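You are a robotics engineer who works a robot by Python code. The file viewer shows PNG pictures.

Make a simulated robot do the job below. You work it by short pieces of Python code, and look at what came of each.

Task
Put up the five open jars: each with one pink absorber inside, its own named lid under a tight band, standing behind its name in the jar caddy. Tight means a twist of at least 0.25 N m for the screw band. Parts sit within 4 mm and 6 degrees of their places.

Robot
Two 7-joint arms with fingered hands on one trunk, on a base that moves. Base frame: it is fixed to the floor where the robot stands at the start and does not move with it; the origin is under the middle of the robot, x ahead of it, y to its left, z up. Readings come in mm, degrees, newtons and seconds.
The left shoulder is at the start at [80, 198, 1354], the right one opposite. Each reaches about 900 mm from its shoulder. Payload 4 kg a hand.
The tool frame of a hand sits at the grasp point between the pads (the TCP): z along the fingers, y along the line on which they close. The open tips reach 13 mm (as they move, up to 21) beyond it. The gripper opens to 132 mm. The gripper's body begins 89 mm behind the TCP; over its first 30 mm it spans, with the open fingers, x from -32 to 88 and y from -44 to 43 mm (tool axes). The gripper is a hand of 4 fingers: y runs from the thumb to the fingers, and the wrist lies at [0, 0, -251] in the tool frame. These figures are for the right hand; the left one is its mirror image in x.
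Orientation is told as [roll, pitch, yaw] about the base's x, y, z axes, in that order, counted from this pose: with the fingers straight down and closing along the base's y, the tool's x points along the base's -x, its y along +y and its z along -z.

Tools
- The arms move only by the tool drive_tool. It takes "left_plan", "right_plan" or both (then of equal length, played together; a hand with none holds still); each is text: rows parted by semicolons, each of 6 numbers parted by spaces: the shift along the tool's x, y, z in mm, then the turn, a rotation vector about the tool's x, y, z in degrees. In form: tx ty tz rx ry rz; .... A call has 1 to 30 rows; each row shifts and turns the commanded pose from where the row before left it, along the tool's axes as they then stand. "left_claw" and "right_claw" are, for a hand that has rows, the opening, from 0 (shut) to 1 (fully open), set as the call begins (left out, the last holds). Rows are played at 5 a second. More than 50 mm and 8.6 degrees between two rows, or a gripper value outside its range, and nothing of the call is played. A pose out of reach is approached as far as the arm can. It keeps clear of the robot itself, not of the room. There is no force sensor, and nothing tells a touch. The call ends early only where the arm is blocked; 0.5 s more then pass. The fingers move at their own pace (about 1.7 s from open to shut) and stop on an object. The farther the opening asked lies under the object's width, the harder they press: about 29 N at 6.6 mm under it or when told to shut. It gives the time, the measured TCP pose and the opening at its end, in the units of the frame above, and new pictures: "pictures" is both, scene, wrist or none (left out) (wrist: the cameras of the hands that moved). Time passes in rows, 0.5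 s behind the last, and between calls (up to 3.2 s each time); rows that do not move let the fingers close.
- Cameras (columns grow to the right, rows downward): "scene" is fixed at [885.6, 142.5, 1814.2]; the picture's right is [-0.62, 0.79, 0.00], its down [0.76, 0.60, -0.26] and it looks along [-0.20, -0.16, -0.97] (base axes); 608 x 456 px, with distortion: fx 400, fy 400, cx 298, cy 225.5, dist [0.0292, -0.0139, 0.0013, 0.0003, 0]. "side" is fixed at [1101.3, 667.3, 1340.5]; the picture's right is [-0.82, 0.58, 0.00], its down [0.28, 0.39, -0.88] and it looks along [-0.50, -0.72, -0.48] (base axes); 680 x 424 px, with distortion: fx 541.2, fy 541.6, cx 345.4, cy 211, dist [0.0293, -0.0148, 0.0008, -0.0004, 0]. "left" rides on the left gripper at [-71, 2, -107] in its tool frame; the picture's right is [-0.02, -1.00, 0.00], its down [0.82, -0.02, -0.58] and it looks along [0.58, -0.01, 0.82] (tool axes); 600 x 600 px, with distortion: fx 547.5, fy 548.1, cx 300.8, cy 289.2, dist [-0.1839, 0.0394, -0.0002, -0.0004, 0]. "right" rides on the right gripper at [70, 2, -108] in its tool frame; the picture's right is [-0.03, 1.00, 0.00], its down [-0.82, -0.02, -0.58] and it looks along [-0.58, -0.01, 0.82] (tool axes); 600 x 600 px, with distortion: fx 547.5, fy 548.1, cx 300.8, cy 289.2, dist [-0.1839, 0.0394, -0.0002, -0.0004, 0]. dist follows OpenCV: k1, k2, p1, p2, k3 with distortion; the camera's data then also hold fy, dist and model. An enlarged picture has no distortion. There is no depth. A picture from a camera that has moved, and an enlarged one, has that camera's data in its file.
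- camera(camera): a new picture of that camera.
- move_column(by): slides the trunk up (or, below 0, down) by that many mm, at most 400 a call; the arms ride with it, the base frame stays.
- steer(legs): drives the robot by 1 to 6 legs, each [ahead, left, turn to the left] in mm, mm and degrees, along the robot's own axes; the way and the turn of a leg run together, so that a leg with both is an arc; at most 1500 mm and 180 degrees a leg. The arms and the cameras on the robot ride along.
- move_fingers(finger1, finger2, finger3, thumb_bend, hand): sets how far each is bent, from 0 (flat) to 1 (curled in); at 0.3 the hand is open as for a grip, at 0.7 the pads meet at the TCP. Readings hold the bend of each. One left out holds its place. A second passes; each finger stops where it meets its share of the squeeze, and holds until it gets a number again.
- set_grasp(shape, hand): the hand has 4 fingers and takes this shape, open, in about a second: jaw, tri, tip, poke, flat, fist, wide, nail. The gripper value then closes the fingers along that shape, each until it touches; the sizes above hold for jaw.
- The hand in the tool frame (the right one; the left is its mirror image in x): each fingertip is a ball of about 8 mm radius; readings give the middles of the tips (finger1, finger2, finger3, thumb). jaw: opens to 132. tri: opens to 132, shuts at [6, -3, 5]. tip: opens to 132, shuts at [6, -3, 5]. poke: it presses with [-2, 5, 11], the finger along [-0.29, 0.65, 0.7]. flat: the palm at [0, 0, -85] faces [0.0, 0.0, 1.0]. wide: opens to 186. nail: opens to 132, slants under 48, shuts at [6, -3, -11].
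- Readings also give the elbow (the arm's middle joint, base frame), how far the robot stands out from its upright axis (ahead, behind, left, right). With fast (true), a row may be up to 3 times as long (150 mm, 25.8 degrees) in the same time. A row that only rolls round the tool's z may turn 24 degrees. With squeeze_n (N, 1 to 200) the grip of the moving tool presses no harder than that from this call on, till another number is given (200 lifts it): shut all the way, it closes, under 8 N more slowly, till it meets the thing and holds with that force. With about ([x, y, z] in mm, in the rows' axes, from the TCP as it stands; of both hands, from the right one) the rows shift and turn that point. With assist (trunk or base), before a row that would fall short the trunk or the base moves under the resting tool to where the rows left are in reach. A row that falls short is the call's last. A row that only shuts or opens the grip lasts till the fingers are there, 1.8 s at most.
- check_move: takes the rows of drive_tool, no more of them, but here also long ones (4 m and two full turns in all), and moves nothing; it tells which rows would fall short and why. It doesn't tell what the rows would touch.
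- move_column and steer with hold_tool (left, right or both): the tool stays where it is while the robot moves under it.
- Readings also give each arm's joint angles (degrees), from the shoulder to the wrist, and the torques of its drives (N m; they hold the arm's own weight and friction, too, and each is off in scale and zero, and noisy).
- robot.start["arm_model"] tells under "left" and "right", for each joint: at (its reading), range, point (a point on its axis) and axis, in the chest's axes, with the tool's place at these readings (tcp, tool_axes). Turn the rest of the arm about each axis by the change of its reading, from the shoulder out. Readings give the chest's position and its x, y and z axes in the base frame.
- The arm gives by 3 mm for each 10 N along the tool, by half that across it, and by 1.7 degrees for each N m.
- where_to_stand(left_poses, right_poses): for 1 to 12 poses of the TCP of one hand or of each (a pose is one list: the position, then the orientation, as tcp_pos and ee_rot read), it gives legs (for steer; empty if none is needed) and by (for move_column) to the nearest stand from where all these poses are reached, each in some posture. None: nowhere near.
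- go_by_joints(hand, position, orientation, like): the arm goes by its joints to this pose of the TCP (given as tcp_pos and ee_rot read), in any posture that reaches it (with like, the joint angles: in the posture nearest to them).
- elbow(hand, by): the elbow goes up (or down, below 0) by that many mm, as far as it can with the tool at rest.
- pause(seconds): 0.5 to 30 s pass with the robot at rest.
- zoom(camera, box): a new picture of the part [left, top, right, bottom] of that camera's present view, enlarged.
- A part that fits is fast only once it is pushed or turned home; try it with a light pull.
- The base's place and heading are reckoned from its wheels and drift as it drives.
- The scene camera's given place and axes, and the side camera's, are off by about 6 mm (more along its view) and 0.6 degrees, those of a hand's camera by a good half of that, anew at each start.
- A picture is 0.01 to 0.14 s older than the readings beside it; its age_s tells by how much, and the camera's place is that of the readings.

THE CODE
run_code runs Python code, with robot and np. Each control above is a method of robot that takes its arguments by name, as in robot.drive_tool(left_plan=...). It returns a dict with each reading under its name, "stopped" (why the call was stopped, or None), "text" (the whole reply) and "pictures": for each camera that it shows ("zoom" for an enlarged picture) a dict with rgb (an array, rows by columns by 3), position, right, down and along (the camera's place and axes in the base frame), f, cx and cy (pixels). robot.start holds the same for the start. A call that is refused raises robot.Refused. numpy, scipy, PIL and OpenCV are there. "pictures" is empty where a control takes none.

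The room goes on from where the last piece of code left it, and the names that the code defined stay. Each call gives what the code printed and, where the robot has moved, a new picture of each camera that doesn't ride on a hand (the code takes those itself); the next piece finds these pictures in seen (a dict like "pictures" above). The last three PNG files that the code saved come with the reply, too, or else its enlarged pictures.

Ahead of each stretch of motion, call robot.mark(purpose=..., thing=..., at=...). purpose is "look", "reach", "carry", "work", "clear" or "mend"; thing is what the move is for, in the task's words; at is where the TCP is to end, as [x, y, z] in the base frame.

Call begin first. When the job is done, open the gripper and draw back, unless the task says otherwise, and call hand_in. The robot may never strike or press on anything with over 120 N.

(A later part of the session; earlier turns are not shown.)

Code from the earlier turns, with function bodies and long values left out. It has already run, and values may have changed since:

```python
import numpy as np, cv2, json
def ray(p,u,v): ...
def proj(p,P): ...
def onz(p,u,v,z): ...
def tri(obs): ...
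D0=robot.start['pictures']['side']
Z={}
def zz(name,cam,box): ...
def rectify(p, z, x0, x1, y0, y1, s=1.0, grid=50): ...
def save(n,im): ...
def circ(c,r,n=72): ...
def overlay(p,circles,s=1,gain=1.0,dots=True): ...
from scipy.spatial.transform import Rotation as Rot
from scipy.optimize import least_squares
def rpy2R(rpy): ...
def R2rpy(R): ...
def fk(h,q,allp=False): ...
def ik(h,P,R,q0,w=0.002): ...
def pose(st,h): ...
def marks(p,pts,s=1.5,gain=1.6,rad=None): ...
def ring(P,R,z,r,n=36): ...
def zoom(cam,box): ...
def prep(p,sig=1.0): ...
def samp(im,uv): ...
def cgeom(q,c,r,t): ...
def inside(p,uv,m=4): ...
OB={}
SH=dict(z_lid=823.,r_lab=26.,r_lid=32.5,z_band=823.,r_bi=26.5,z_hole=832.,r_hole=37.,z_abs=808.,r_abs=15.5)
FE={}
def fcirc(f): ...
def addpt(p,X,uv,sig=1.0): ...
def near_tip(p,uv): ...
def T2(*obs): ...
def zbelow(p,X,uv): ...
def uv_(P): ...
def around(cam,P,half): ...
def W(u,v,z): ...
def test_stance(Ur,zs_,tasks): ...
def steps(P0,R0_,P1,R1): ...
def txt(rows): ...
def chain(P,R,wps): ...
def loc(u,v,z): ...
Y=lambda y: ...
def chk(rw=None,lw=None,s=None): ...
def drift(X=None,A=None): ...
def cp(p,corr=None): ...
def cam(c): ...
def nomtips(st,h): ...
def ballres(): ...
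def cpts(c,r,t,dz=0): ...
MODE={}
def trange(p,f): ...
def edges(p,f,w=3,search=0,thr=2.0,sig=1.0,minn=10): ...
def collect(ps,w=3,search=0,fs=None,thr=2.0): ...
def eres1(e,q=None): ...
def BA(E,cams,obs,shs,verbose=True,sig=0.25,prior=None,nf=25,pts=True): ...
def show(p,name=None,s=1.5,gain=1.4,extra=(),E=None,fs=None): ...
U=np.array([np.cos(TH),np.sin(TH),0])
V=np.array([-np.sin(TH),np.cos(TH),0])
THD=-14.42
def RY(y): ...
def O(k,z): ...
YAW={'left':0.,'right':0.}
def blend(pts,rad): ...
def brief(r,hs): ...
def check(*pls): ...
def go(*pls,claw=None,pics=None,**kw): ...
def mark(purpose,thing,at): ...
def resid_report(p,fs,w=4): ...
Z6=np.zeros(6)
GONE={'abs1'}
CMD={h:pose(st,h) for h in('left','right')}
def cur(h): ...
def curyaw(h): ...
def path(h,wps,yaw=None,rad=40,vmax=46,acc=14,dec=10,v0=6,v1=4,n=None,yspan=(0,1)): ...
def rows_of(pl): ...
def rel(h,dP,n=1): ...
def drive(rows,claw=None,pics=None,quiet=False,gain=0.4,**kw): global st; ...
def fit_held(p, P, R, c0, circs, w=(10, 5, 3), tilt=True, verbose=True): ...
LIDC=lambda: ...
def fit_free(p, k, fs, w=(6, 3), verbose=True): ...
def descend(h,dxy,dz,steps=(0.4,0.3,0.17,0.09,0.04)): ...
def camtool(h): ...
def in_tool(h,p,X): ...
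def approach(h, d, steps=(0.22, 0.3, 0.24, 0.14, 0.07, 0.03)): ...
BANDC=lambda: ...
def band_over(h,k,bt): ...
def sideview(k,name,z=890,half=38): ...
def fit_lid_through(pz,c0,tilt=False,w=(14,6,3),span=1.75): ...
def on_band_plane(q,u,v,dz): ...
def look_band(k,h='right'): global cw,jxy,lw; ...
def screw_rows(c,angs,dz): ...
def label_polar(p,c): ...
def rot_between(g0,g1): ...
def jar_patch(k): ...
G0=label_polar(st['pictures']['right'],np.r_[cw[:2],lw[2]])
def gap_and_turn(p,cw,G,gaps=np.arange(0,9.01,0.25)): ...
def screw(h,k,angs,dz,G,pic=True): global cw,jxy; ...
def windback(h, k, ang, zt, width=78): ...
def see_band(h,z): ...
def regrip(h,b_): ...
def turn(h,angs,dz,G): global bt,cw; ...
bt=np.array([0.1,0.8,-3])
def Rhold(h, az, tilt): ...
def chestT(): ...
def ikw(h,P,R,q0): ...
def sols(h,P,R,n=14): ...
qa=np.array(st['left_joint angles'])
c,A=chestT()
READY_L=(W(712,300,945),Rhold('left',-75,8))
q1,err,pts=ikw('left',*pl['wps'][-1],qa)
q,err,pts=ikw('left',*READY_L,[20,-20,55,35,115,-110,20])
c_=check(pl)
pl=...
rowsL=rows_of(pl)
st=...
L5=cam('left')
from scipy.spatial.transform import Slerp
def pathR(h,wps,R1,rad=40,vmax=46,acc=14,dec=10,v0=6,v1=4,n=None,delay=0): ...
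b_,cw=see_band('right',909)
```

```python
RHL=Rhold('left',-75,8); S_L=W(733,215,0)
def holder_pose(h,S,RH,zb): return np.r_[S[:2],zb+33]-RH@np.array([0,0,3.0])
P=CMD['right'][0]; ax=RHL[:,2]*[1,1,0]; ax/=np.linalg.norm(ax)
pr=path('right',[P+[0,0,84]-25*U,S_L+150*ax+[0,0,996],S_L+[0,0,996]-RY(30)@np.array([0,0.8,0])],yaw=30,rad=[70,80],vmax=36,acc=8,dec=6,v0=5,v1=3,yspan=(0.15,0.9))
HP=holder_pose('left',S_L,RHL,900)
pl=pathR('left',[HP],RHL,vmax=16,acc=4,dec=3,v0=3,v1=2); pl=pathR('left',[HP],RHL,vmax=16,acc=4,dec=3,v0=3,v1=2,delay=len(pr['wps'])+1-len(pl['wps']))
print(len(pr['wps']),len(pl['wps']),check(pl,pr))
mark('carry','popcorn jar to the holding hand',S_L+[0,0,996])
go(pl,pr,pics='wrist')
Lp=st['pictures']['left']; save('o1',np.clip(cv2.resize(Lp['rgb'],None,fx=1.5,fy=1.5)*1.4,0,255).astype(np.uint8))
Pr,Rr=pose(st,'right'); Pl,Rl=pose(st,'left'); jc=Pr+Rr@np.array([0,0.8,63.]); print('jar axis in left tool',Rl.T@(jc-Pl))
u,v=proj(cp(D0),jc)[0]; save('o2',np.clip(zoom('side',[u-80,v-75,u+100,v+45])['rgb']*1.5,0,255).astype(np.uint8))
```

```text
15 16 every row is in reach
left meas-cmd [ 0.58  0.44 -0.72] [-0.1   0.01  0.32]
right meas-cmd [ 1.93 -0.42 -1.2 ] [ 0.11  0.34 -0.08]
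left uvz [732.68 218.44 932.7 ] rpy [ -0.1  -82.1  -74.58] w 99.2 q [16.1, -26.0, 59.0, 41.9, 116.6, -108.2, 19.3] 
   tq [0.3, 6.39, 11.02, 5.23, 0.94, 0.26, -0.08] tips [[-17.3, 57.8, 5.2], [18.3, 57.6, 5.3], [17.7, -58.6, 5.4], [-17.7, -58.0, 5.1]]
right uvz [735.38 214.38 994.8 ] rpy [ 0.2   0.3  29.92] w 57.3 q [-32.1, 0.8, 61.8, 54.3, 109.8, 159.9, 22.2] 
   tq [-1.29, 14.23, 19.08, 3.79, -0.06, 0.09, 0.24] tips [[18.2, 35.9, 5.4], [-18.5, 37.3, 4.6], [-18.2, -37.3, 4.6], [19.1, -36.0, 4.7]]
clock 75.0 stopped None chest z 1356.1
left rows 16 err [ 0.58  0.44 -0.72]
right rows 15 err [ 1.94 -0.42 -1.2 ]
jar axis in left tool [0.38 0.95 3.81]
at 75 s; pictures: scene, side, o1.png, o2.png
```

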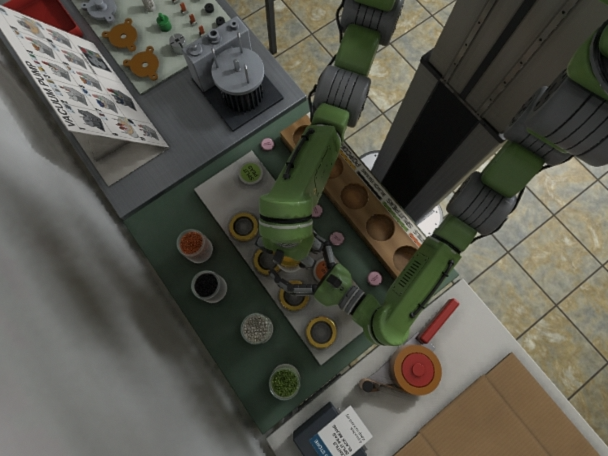

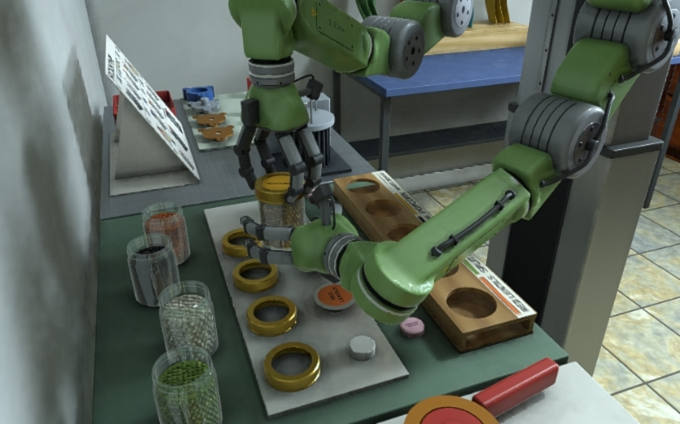

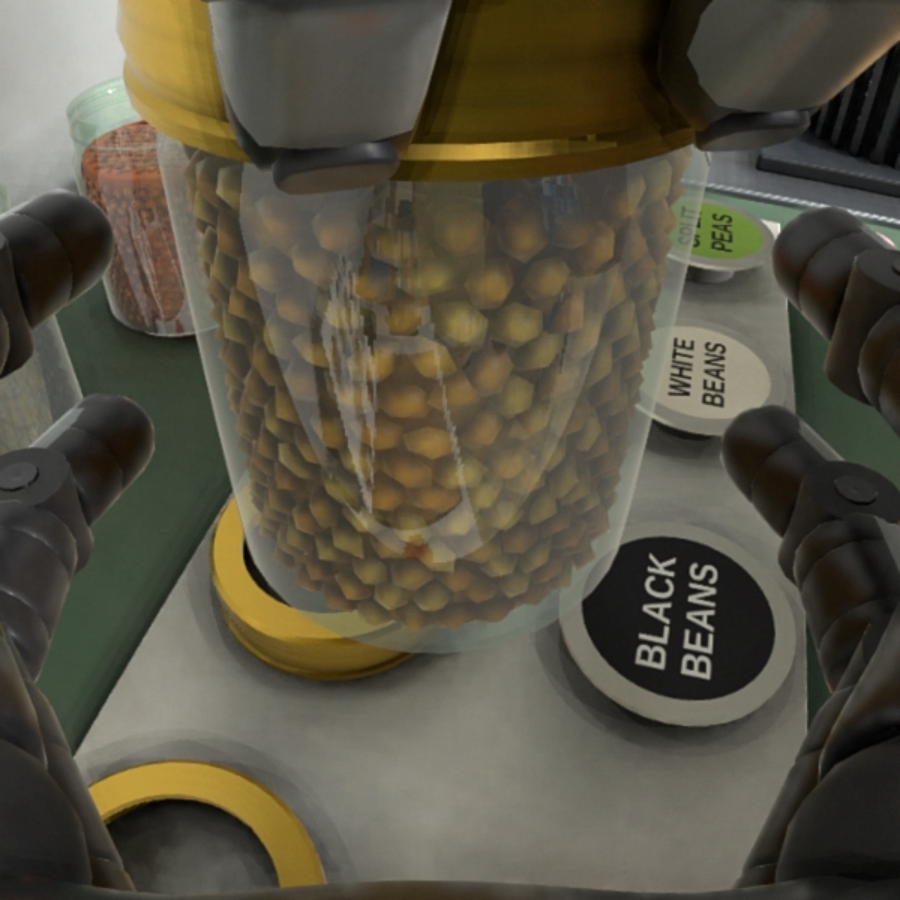

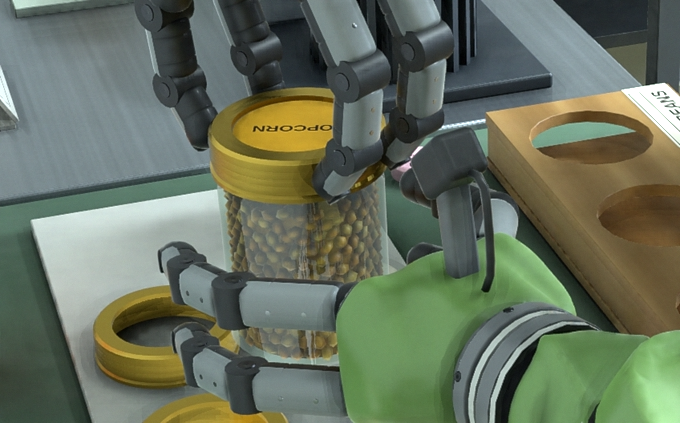

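```python
mark('work','screw band on the popcorn jar, held by the left hand',S_L+[0,0,996])
drive({'left':[Z6]*2},claw={'left':0},squeeze_n=200,pics='wrist',gain=0)
print('right tq',st['right_joint torques'])
def lid_in_hand(h,G):
    p=cam(h); P,R=pose(st,h); ct,nt,c_,im=fit_held(p,P,R,P+R@bt,BANDC(),w=(8,5,3),tilt=True,verbose=False)
    best=max(((rot_between(G,label_polar(p,np.r_[c_[:2],c_[2]-g])),g) for g in (1.5,2,2.5,3,4)),key=lambda x:x[0][1])
    y=curyaw(h); ym=R2rpy(R)[2]-THD; ym+=360*np.round((y-ym)/360)
    print('lid in world %.1f (corr %.2f) hand yaw %.1f (cmd %.1f) -> hand minus lid %.1f; band in tool'%(best[0][0],best[0][1],ym,y,ym-best[0][0]),in_tool(h,p,c_),'tilt',np.degrees(nt[:2]))
    return p
bt=np.array([0,0.8,-2.5]); lid_in_hand('right',G0)
def twist(h,angs,dz=0):
    drive({h:screw_rows(bt,angs,dz)},gain=0,quiet=True); YAW[h]-=float(np.sum(angs))
    print('tq right',st['right_joint torques'],'left',st['left_joint torques'],'q7',st[h+'_joint angles'][6])
twist('right',[5,5,5],0.15); lid_in_hand('right',G0);
```

```text
left meas-cmd [ 0.45  0.26 -0.33] [ 0.04  0.11 -0.2 ]
left uvz [732.78 218.47 932.8 ] rpy [ -0.8  -82.   -74.28] w 61.3 q [16.1, -25.8, 58.9, 41.7, 116.7, -108.6, 19.5] 
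   tq [0.33, 5.85, 10.9, 5.67, 0.93, 0.02, -0.04] tips [[-17.9, 39.7, 4.9], [18.2, 40.5, 5.5], [18.3, -39.0, 5.2], [-18.7, -38.0, 4.8]]
clock 77.9 stopped None chest z 1356.1
right tq [-0.34, 14.28, 19.44, 3.78, -0.37, -0.16, 0.12]
lid in world 10.0 (corr 0.84) hand yaw 29.7 (cmd 30.0) -> hand minus lid 19.7; band in tool [-1.32  1.33 -1.07] tilt [-0.06  1.14]
tq right [0.32, 13.99, 19.33, 3.45, -0.41, 0.65, 1.32] left [0.91, 7.28, 11.11, 5.49, 1.47, 1.14, 0.18] q7 40.8
lid in world 4.0 (corr 0.80) hand yaw 15.7 (cmd 15.0) -> hand minus lid 11.7; band in tool [-0.79  0.89 -2.87] tilt [-2.1   0.74]
at 79 s; pictures: scene, side
```

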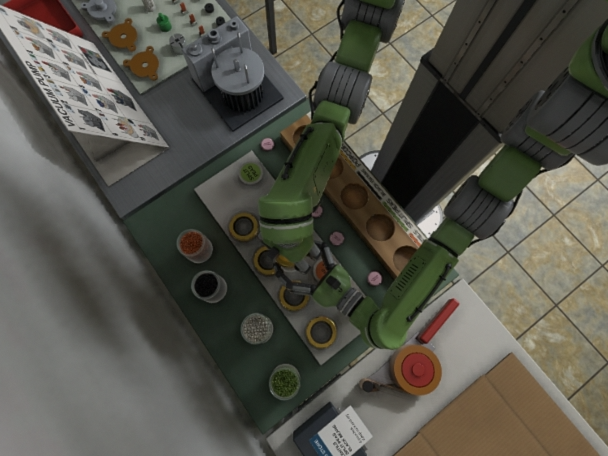

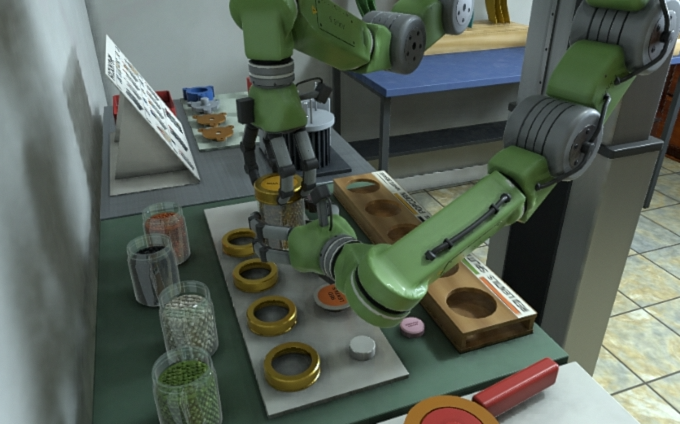

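```python
mark('clear','popcorn jar, left hand',HP)
drive({'left':[Z6]*2},claw={'left':100},gain=0.3,quiet=True); print(st['right_joint torques'],st['left_grip_width'])
WAIT_L=(W(745,480,965),Rhold('left',-60,8))
P=CMD['right'][0]; H=O('hole1',0)
pl=pathR('left',[CMD['left'][0]-110*ax+[0,0,10],WAIT_L[0]],WAIT_L[1],rad=80,v0=12,acc=12,vmax=36,dec=6)
pr=path('right',[P+85*ax,H+70*U+[0,0,960],H+[0,0,952],H+[0,0,941]-RY(0)@np.array([0,0.8,0])],yaw=0,rad=[60,60,10],vmax=32,acc=6,dec=5,v0=4,v1=2.5)
print(len(pl['wps']),len(pr['wps']),check(pl,pr))
mark('carry','popcorn jar into the caddy behind POPCORN',O('hole1',905))
go(pl,pr,pics='wrist')
p=st['pictures']['right']; P,R=pose(st,'right'); camtool('right')
ct,nt,cw,im=fit_held(p,P,R,P+R@bt,BANDC(),w=(10,6,3))
show(p,'o1',fs=['hole0:top','hole1:top','hole2:top'])
def holeview(k,name):
    u,v=proj(cp(D0),O(k,860))[0]; pz=zoom('side',[u-48,v-40,u+48,v+40]); show(pz,name,fs=[k+':top']); return pz
hz=holeview('hole1','o2')
```

```text
[-0.93, 13.77, 19.74, 3.72, -0.04, 0.22, 0.18] 96.9
11 16 every row is in reach
left meas-cmd [-0.06 -0.15  1.5 ] [-0.35  0.12 -0.36]
right meas-cmd [ 0.71 -0.43  0.2 ] [ 0.12  0.07 -0.08]
left uvz [744.98 479.84 966.5 ] rpy [ -1.6  -82.3  -58.78] w 96.9 q [50.1, -2.0, 51.4, 26.3, 129.4, -138.1, 34.9] 
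   tq [0.28, 12.01, 11.74, 5.19, 0.93, 0.46, -0.07] tips [[-17.7, 58.5, 4.8], [17.8, 57.4, 5.7], [17.3, -57.7, 4.9], [-18.2, -58.0, 4.9]]
right uvz [497.43  68.84 941.2 ] rpy [ 0.1   0.1  -0.08] w 57.0 q [-33.7, -55.4, 51.7, 119.2, 114.6, 154.4, 58.6] 
   tq [-1.1, 0.77, 11.39, 3.9, -0.08, 0.3, 0.15] tips [[18.2, 35.9, 5.4], [-18.5, 37.3, 4.6], [-18.2, -37.3, 4.6], [19.4, -36.1, 5.3]]
clock 85.1 stopped None chest z 1359.5
left rows 11 err [-0.06 -0.15  1.5 ]
right rows 16 err [ 0.71 -0.43  0.2 ]
held: centre in tool [ 1.55  1.46 -1.92] tilt in tool (deg) [-0.19 -0.14] world [497.77 -55.41 943.13] world tilt [ 0.22 -0.3 ] med px 0.29 n 95
at 85 s; pictures: scene, side, o1.png, o2.png
```

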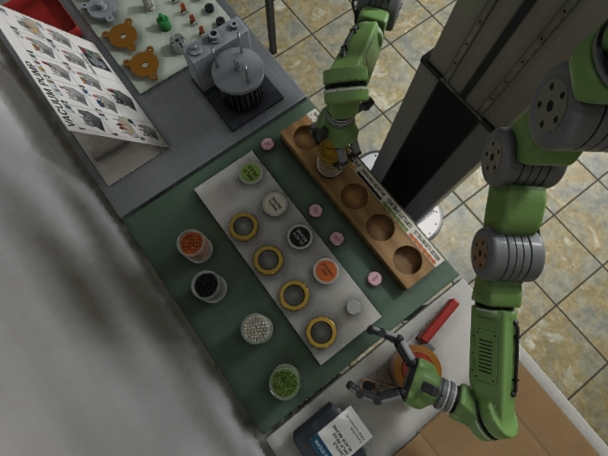

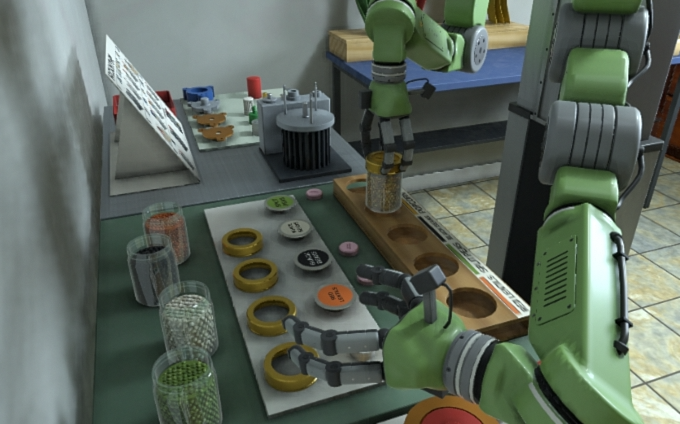

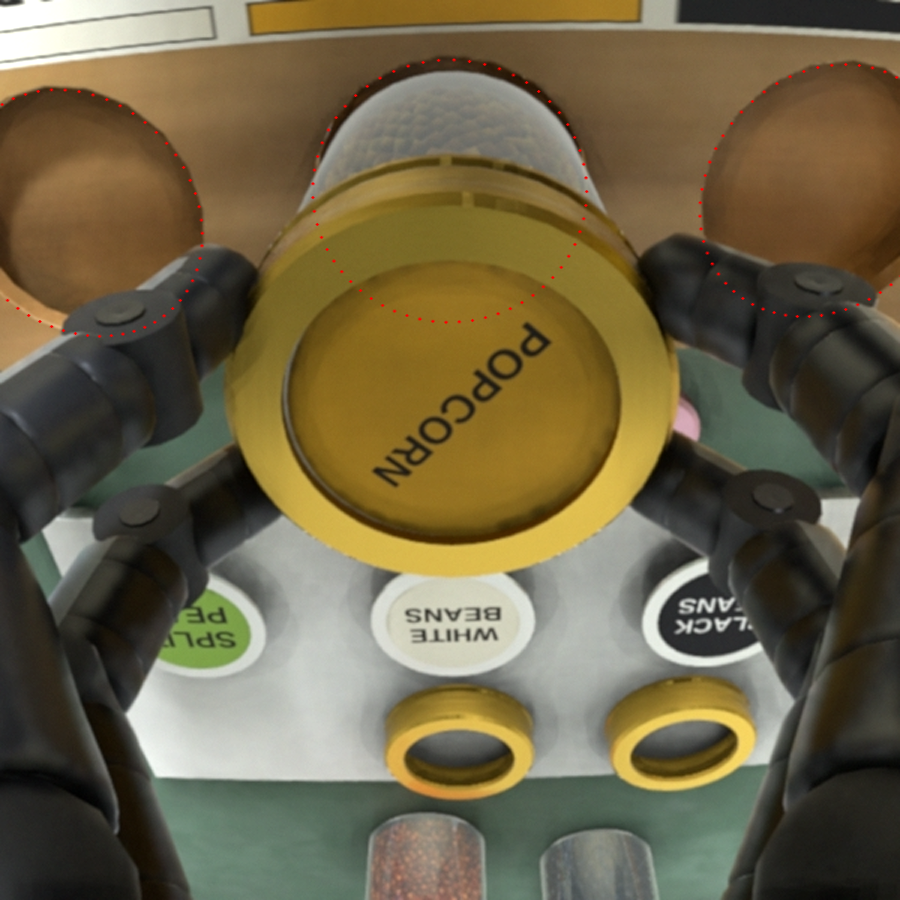

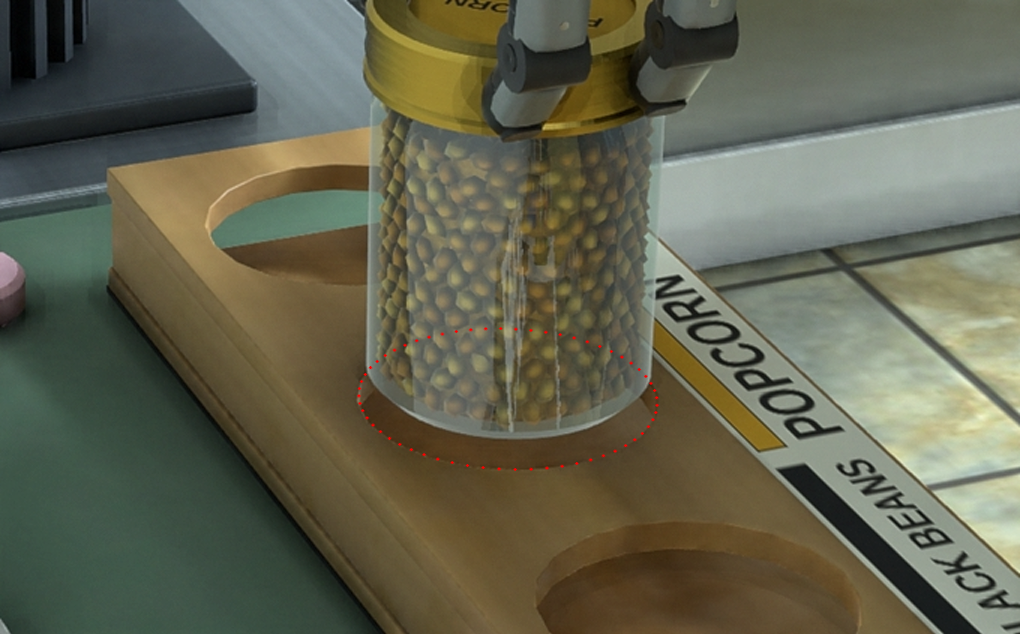

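```python
FE['held:side']=('held','z_h0','r_body'); MODE['held:side']='side'; FE['held:near']=('held','z_h1','r_jarb'); MODE['held:near']='near'
def foot_vs_hole(h,k,cw,nb=()):
    p=st['pictures'][h]; OB['held']=cw[:2].copy(); SH['z_h0']=cw[2]-98.5; SH['z_h1']=SH['z_h0']+2.5
    jx,Ej=fit_free(p,'held',['held:side','held:near'],w=(5,3))
    # rigid shift of the caddy from the visible arcs
    keep={kk:OB[kk].copy() for kk in (k,)+tuple(nb)}; sh=np.zeros(2); q=cp(p); d=q['position']-O(k,838); az=np.arctan2(d[1],d[0])
    for w in (5,3):
        Eh=[]
        for kk in keep:
            e_=edges(p,kk+':top',w=w,thr=1.2)
            if e_ is None: continue
            if kk==k: m=np.cos(e_['t']-az)>0.6
            else: m=np.cos(e_['t']-az)>-0.1
            if m.sum()>4: Eh.append({**e_,'t':e_['t'][m],'dz':e_['dz'][m],'uv':e_['uv'][m],'n':e_['n'][m]})
        def f(s):
            for kk in keep: OB[kk]=keep[kk]+s
            return np.concatenate([eres1(e_,q) for e_ in Eh]+[s*0.1])
        s_=least_squares(f,sh,loss='cauchy',f_scale=0.3); sh=s_.x; f(sh)
    hx=keep[k]+sh
    im=show(p,None,fs=[],E=Eh+Ej); save('o1',im)
    for kk in keep: OB[kk]=keep[kk]
    print('hole shift',sh,'med',np.median(np.abs(s_.fun)).round(2),'foot - hole',jx-hx,'foot z',SH['z_h0']); return hx-jx
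d=foot_vs_hole('right','hole1',cw,('hole0','hole2'))
# caddy floor height from the end face
X=T2((Z['s_b'],288,351.5),(Z['d_b'],224.5,311))[0]; print(X,'floor top',zbelow(Z['d_b'],X,(218,378)),'bottom',zbelow(Z['d_b'],X,(215,398)))
```

```text
held seen at [497.69 -55.12] shift [-0.08  0.29] [('held:side', 26, 0.25), ('held:near', 24, 0.09)]
hole shift [-0.5  0.6] med 0.12 foot - hole [-0.19  0.27] foot z 844.6259103248308
[636.93 289.02 837.75] floor top (np.float64(809.3), np.float64(2.4)) bottom (np.float64(800.6), np.float64(2.1))
at 85 s; pictures: o1.png
```

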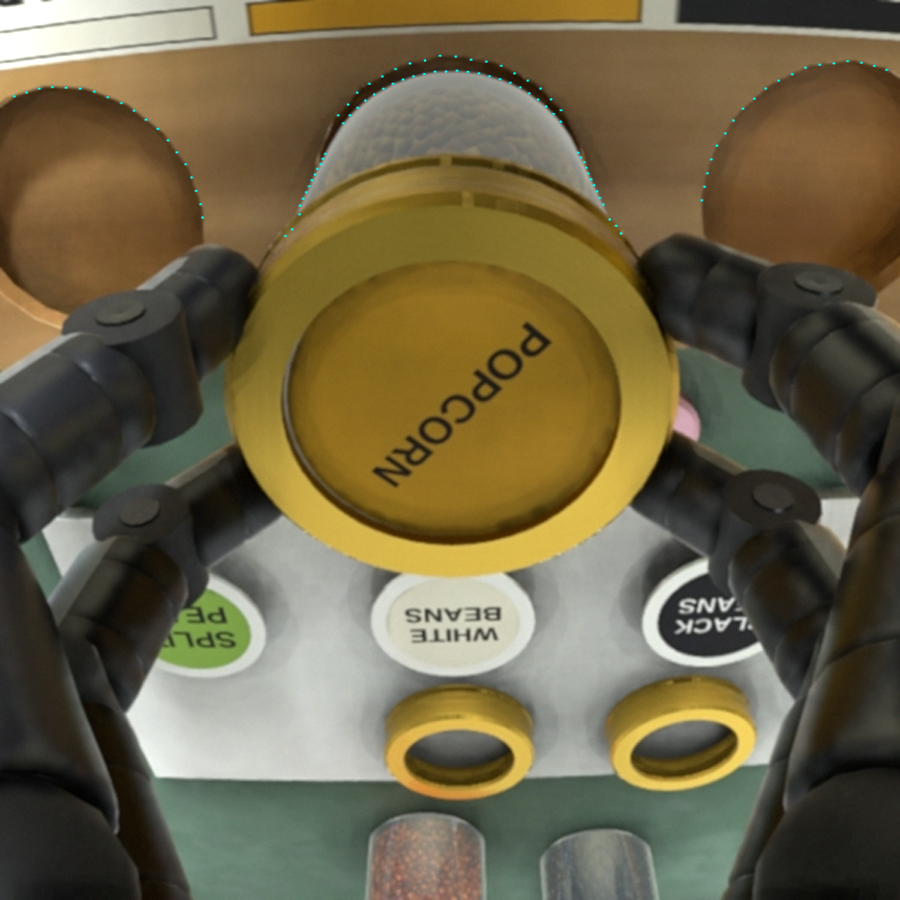

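```python
def fz(h):
    # downward push estimate is read off the arm's give along the tool
    return pose(st,h)[0][2]-CMD[h][0][2]
def insert(h,d,foot,floor=809.5):
    z0=fz(h); tq0=np.array(st[h+'_joint torques'])
    first=foot-833
    drive({h:descend(h,d*0.8,-first,steps=(0.3,0.35,0.35))},gain=0,quiet=True)
    print('entered: give',round(fz(h)-z0,1),'dtq',np.array(st[h+'_joint torques'])-tq0)
    assert fz(h)-z0<2.6,'caught at the hole'
    drive({h:descend(h,(0,0),-(833-floor+1.2),steps=(0.3,0.3,0.22,0.12,0.06))},gain=0,pics='wrist')
    print('down: give',round(fz(h)-z0,1),'dtq',np.array(st[h+'_joint torques'])-tq0)
insert('right',d,SH['z_h0'])
p=st['pictures']['right']; P,R=pose(st,'right'); ct,nt,cw,im=fit_held(p,P,R,P+R@bt,BANDC(),w=(10,6,3)); save('o1',im); holeview('hole1','o2');
```

```text
entered: give -0.3 dtq [-0.21  0.49 -0.52 -0.03  0.07 -0.17  0.04]
right meas-cmd [-0.63  0.46  3.95] [ 0.31 -0.22  0.25]
right uvz [496.43  69.1  908.7 ] rpy [ 0.4  -0.1   0.22] w 57.5 q [-33.3, -49.1, 39.8, 121.5, 121.6, 146.1, 64.9] 
   tq [-0.78, -0.69, 6.7, 2.06, -0.11, 0.12, 0.41] tips [[17.7, 35.4, 3.8], [-18.0, 37.0, 3.7], [-18.2, -37.3, 4.6], [19.4, -36.1, 5.3]]
clock 87.8 stopped None chest z 1358.0
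down: give 3.8 dtq [ 0.32 -1.46 -4.69 -1.84 -0.03 -0.18  0.26]
held: centre in tool [-0.91  1.   -1.55] tilt in tool (deg) [-0.27 -0.47] world [499.12 -55.96 910.26] world tilt [-0.04 -0.89] med px 0.2 n 95
at 88 s; pictures: scene, side, o1.png, o2.png
```

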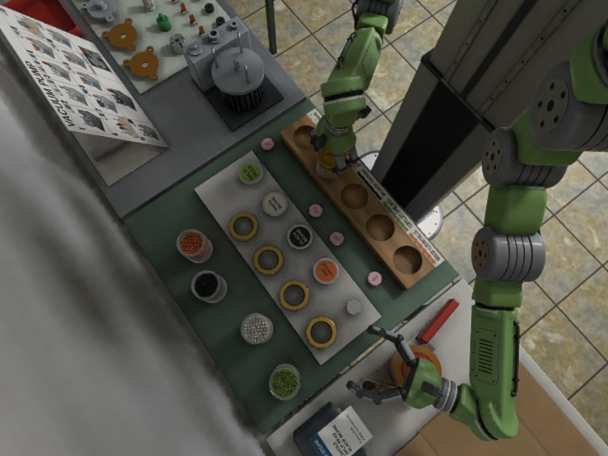

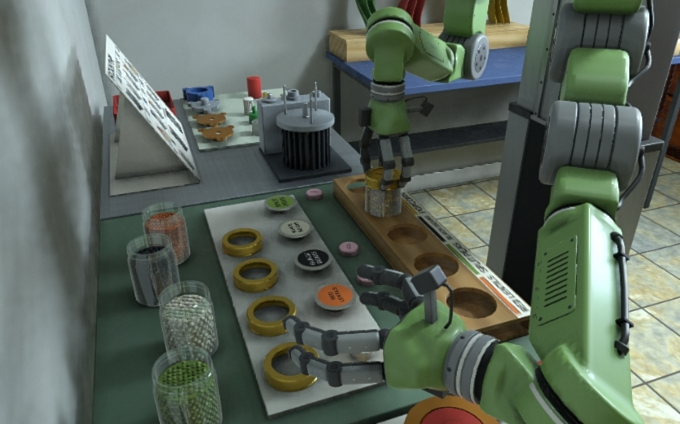

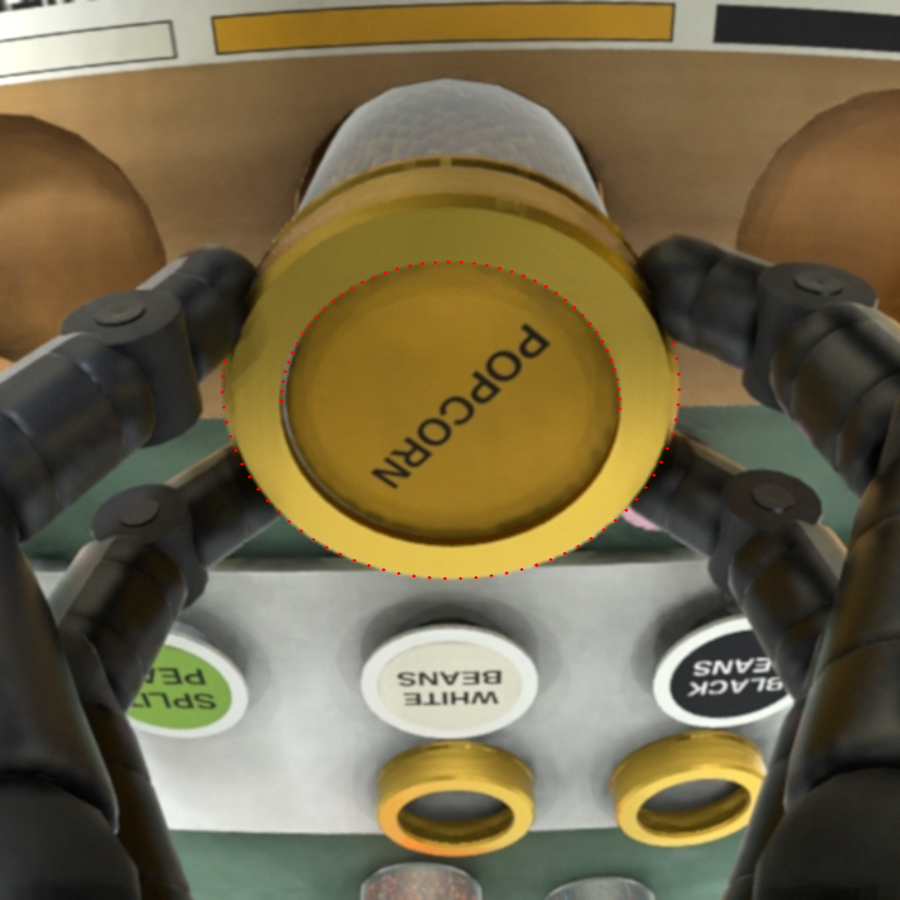

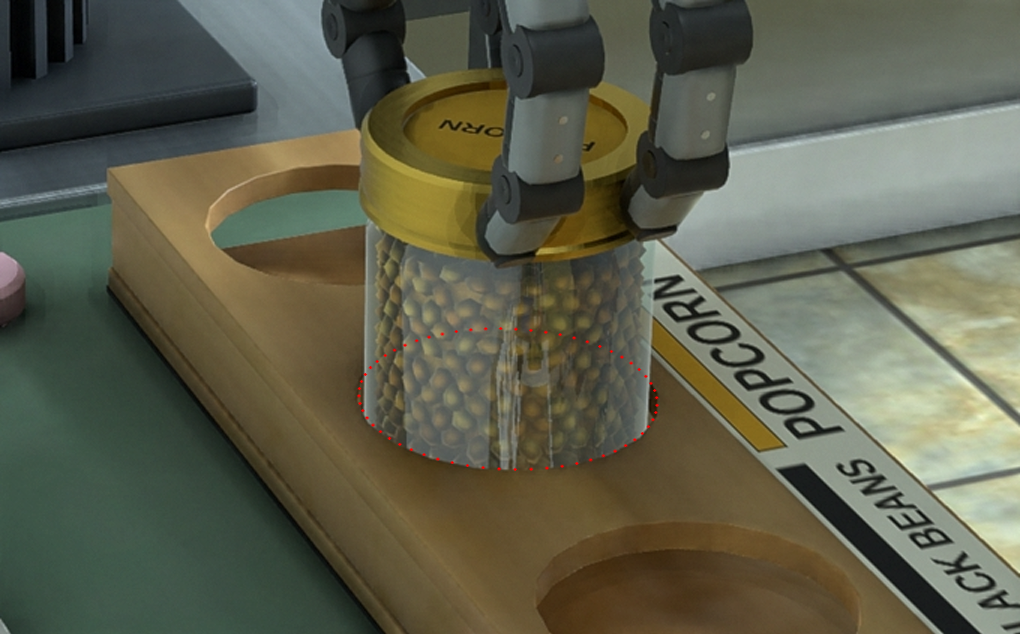

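```python
def release_jar(h,k,thing):
    mark('clear',thing,O(k,908)); g=fz(h)
    drive({h:rel(h,[0,0,max(0,g-0.5)])+[Z6]},claw={h:78},gain=0.5,quiet=True)
release_jar('right','hole1','popcorn jar')
GONE.add('jar_popcorn')
P=CMD['right'][0]; Ab=O('abs2',0)
mark('reach','pink absorber',O('abs2',814.3))
go(path('right',[P+[0,0,36],Ab+[0,0,940],Ab+[0,0,856]],yaw=0,rad=[18,40],v0=5,acc=10,v1=4),pics='wrist')
def see_obj(h,k,fs,z,w=(8,5,3)):
    p=st['pictures'][h]; camtool(h); xy,E_=fit_free(p,k,[k+':'+f for f in fs],w=w)
    t=in_tool(h,p,np.r_[xy,z]); print(k,'in tool',t); show(p,'o1',fs=[],E=E_); return t,xy
t,xy=see_obj('right','abs2',['far','near'],811.1)
```

```text
right meas-cmd [0.74 0.49 1.1 ] [-0.31 -0.02 -0.08]
right uvz [596.64 139.58 857.1 ] rpy [-0.3  -0.1  -0.08] w 78.8 q [-34.4, -25.8, 38.0, 94.4, 129.0, 135.6, 73.9] 
   tq [-0.73, 5.14, 12.33, 3.02, -0.01, 0.1, 0.22] tips [[18.4, 46.6, 4.6], [-17.8, 47.3, 5.1], [-17.2, -47.3, 5.7], [18.1, -47.3, 4.5]]
clock 91.1 stopped None chest z 1363.2
right rows 9 err [0.74 0.49 1.1 ]
abs2 seen at [612.26 -13.4 ] shift [0.4  0.49] [('abs2:far', 36, 0.06), ('abs2:near', 15, 0.05)]
abs2 in tool [ 1.1   0.46 44.73]
at 91 s; pictures: scene, side, o1.png
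```

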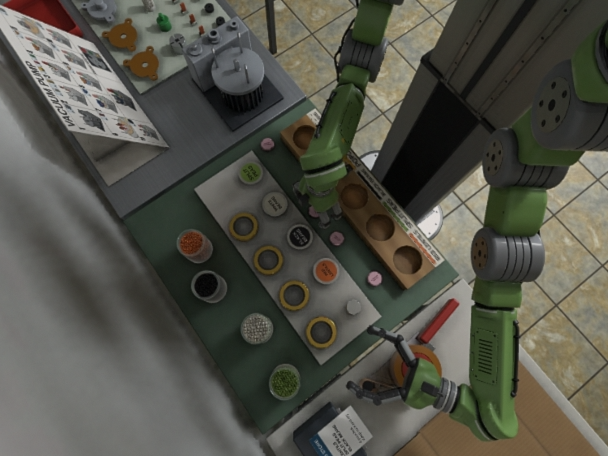

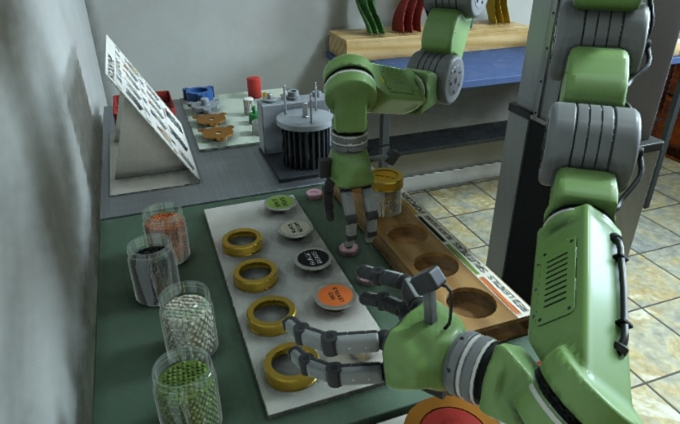

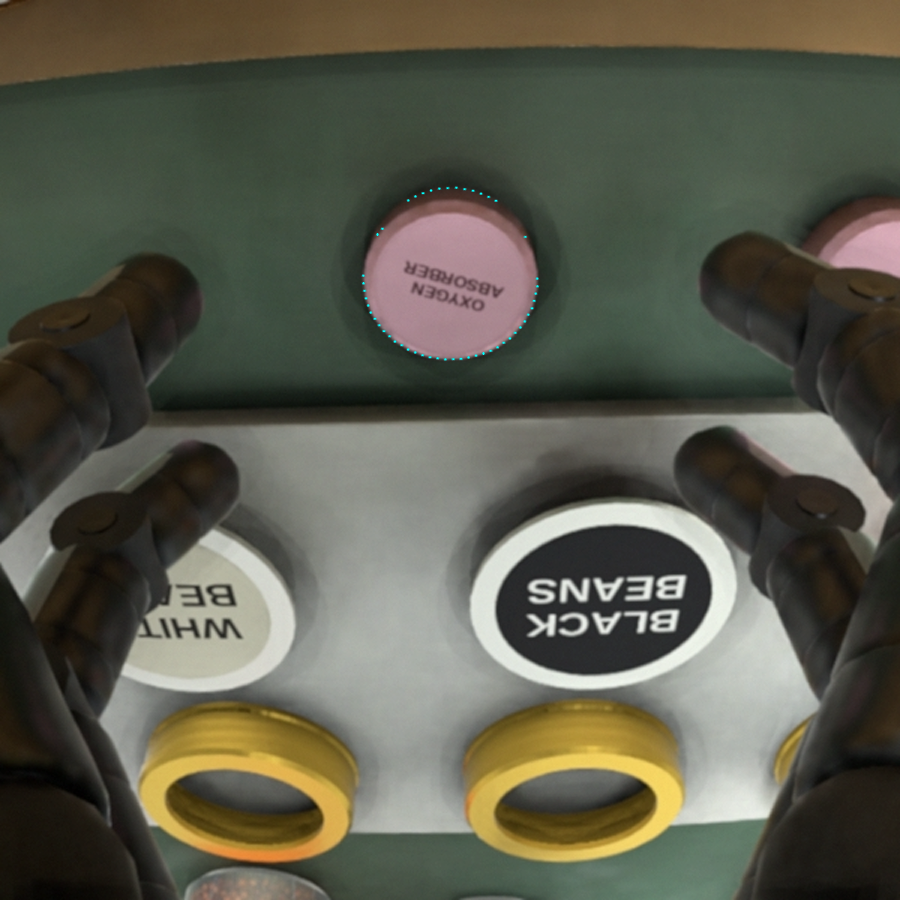

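```python
def grab_abs(h,k,t):
    dz=0.5*(t[2]+pose(st,h)[0][2]-811.1)-3.1
    drive({h:approach(h,np.array([t[0]*.85,(t[1]-YC[h])*.85,dz]))},claw={h:32},gain=0.3,quiet=True)
    print('at table z',pose(st,h)[0][2],'give',fz(h))
    drive({h:[Z6]*2},claw={h:0},squeeze_n=7,gain=0,pics='wrist'); GONE.add(k)
    assert 12<st[h+'_grip_width']<24
YC={'right':0.75,'left':0.0}
def carry_abs(h,name,label,yaw):
    P=CMD[h][0]; J=O('jar_'+name,0); d=(J-P)*[1,1,0]; d/=np.linalg.norm(d)
    mark('carry','pink absorber into the %s jar'%label,J+[0,0,910])
    go(path(h,[P+[0,0,75],J-95*d+[0,0,935],J+[0,0,935],J+[0,0,910.3]],yaw=yaw,rad=[50,60,20],yspan=(0.2,0.9),v1=2.5,dec=6),pics='wrist')
    return see_obj(h,'jar_'+name,['side','near'],896)
grab_abs('right','abs2',t); save('o2',st['pictures']['right']['rgb'])
t,xy=carry_abs('right','lentil','red lentil',50)
```

```text
at table z 813.6 give -0.39985385914997096
right meas-cmd [0.77 0.5  0.8 ] [-0.15  0.03 -0.03]
right uvz [596.03 139.52 814.8 ] rpy [-0.3  -0.1  -0.08] w 14.3 q [-34.4, -23.1, 30.8, 93.7, 134.8, 126.7, 79.8] 
   tq [-1.02, 5.67, 11.71, 3.6, -0.02, 0.11, 0.22] tips [[17.8, 13.8, 3.9], [-18.8, 10.4, 2.9], [-17.9, -14.3, 5.2], [19.0, -11.1, 4.4]]
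clock 94.1 stopped None chest z 1356.6
right meas-cmd [ 0.4   0.95 -0.89] [ 0.02  0.14 -0.18]
right uvz [900.63  42.73 909.4 ] rpy [ 0.1   0.1  49.82] w 13.8 q [-7.2, 30.8, 27.8, 39.6, 138.3, 121.4, 6.0] 
   tq [-1.76, 16.48, 17.24, 3.63, -0.03, 0.1, 0.27] tips [[17.8, 13.8, 3.9], [-17.6, 10.3, 3.4], [-17.9, -14.3, 5.2], [18.8, -10.1, 3.5]]
clock 97.3 stopped None chest z 1358.4
right rows 14 err [ 0.4   0.95 -0.9 ]
jar_lentil seen at [ 881.82 -185.93] shift [-0.68 -2.08] [('jar_lentil:side', 28, 0.2), ('jar_lentil:near', 24, 0.1)]
jar_lentil in tool [ 0.9  -0.33 13.22]
at 97 s; pictures: scene, side, o2.png, o1.png
```

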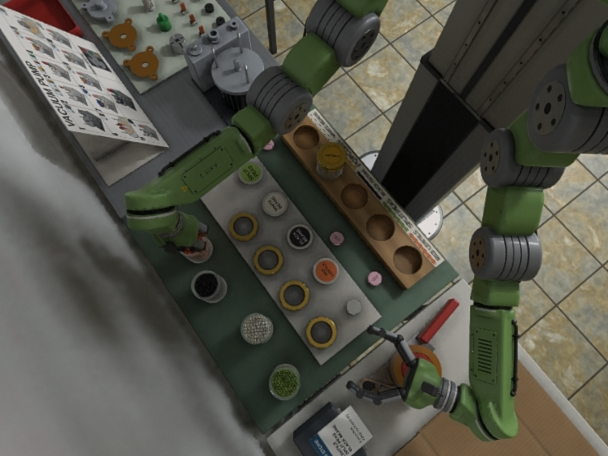

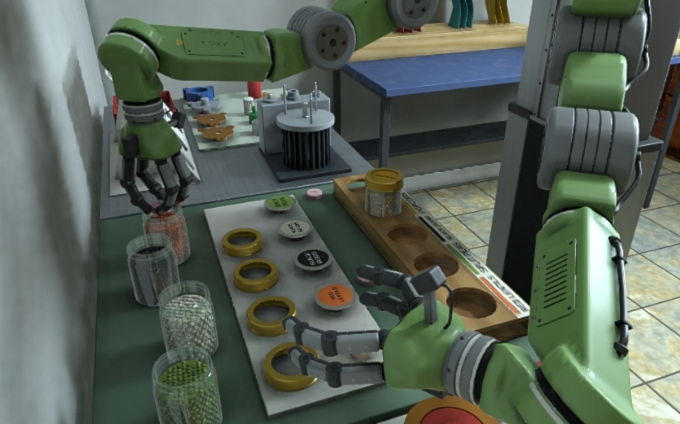

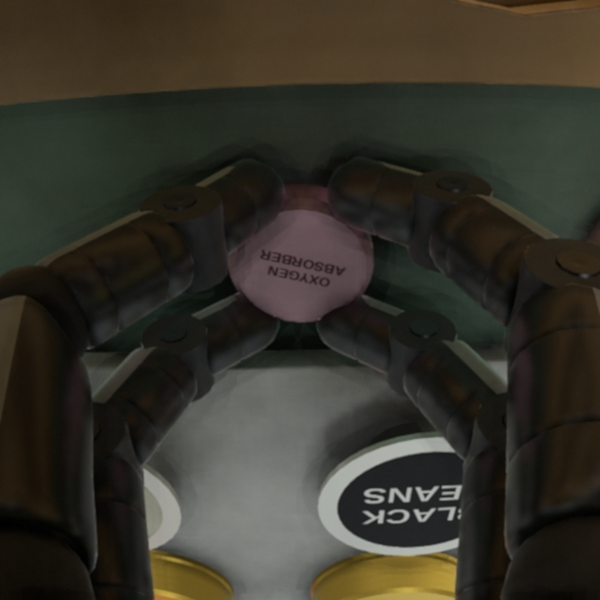

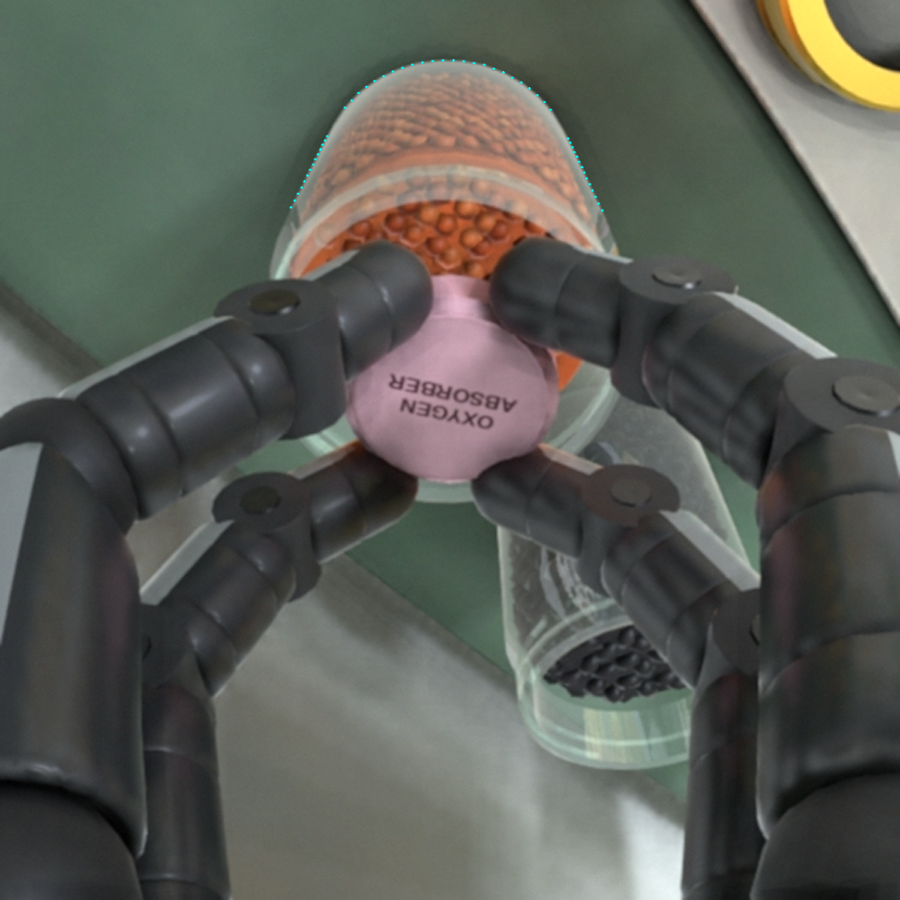

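```python
def drop_abs(h,name):
    mark('clear','pink absorber',O('jar_'+name,910))
    drive({h:[Z6]*2},claw={h:27},pics='wrist',gain=0.3,quiet=True)
    p=st['pictures'][h]; save('o2',np.clip(p['rgb']*1.3,0,255).astype(np.uint8))
def to_lid(h,name,label,yaw):
    P=CMD[h][0]; Ld=O('lid_'+name,0); d=(Ld-P)*[1,1,0]; d/=np.linalg.norm(d)
    mark('reach',label+' lid',Ld+[0,0,831])
    go(path(h,[P+[0,0,30],P-100*U+0.25*((Ld-P)@V)*V+[0,0,32],Ld-25*d+[0,0,915],Ld+[0,0,872]],yaw=yaw,rad=[25,80,50],v0=10,v1=4),pics='wrist')
    return see_obj(h,'lid_'+name,['lab','far','near'],SH['z_lid'])
OB['jar_lentil']=0.5*(OB['jar_lentil']+xy)
drop_abs('right','lentil')
t,xy=to_lid('right','lentil','RED LENTILS',110)
```

```text
right meas-cmd [-1.27  0.29 -0.9 ] [-0.22  0.18  0.22]
right uvz [673.41 283.94 871.1 ] rpy [  0.2    0.2  110.22] w 26.2 q [-43.8, -0.3, 46.4, 54.9, 135.5, 126.2, -20.7] 
   tq [-0.48, 11.8, 16.36, 3.53, -0.01, 0.08, 0.28] tips [[17.8, 21.7, 5.1], [-18.1, 22.5, 5.1], [-17.3, -22.3, 4.9], [17.9, -21.0, 4.8]]
clock 101.9 stopped None chest z 1357.9
right rows 12 err [-1.27  0.28 -0.9 ]
lid_lentil seen at [723.39 107.19] shift [-0.78  0.17] [('lid_lentil:lab', 47, 0.04), ('lid_lentil:far', 28, 0.11), ('lid_lentil:near', 24, 0.05)]
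lid_lentil in tool [ 0.54 -1.24 43.38]
at 102 s; pictures: scene, side, o2.png, o1.png
```

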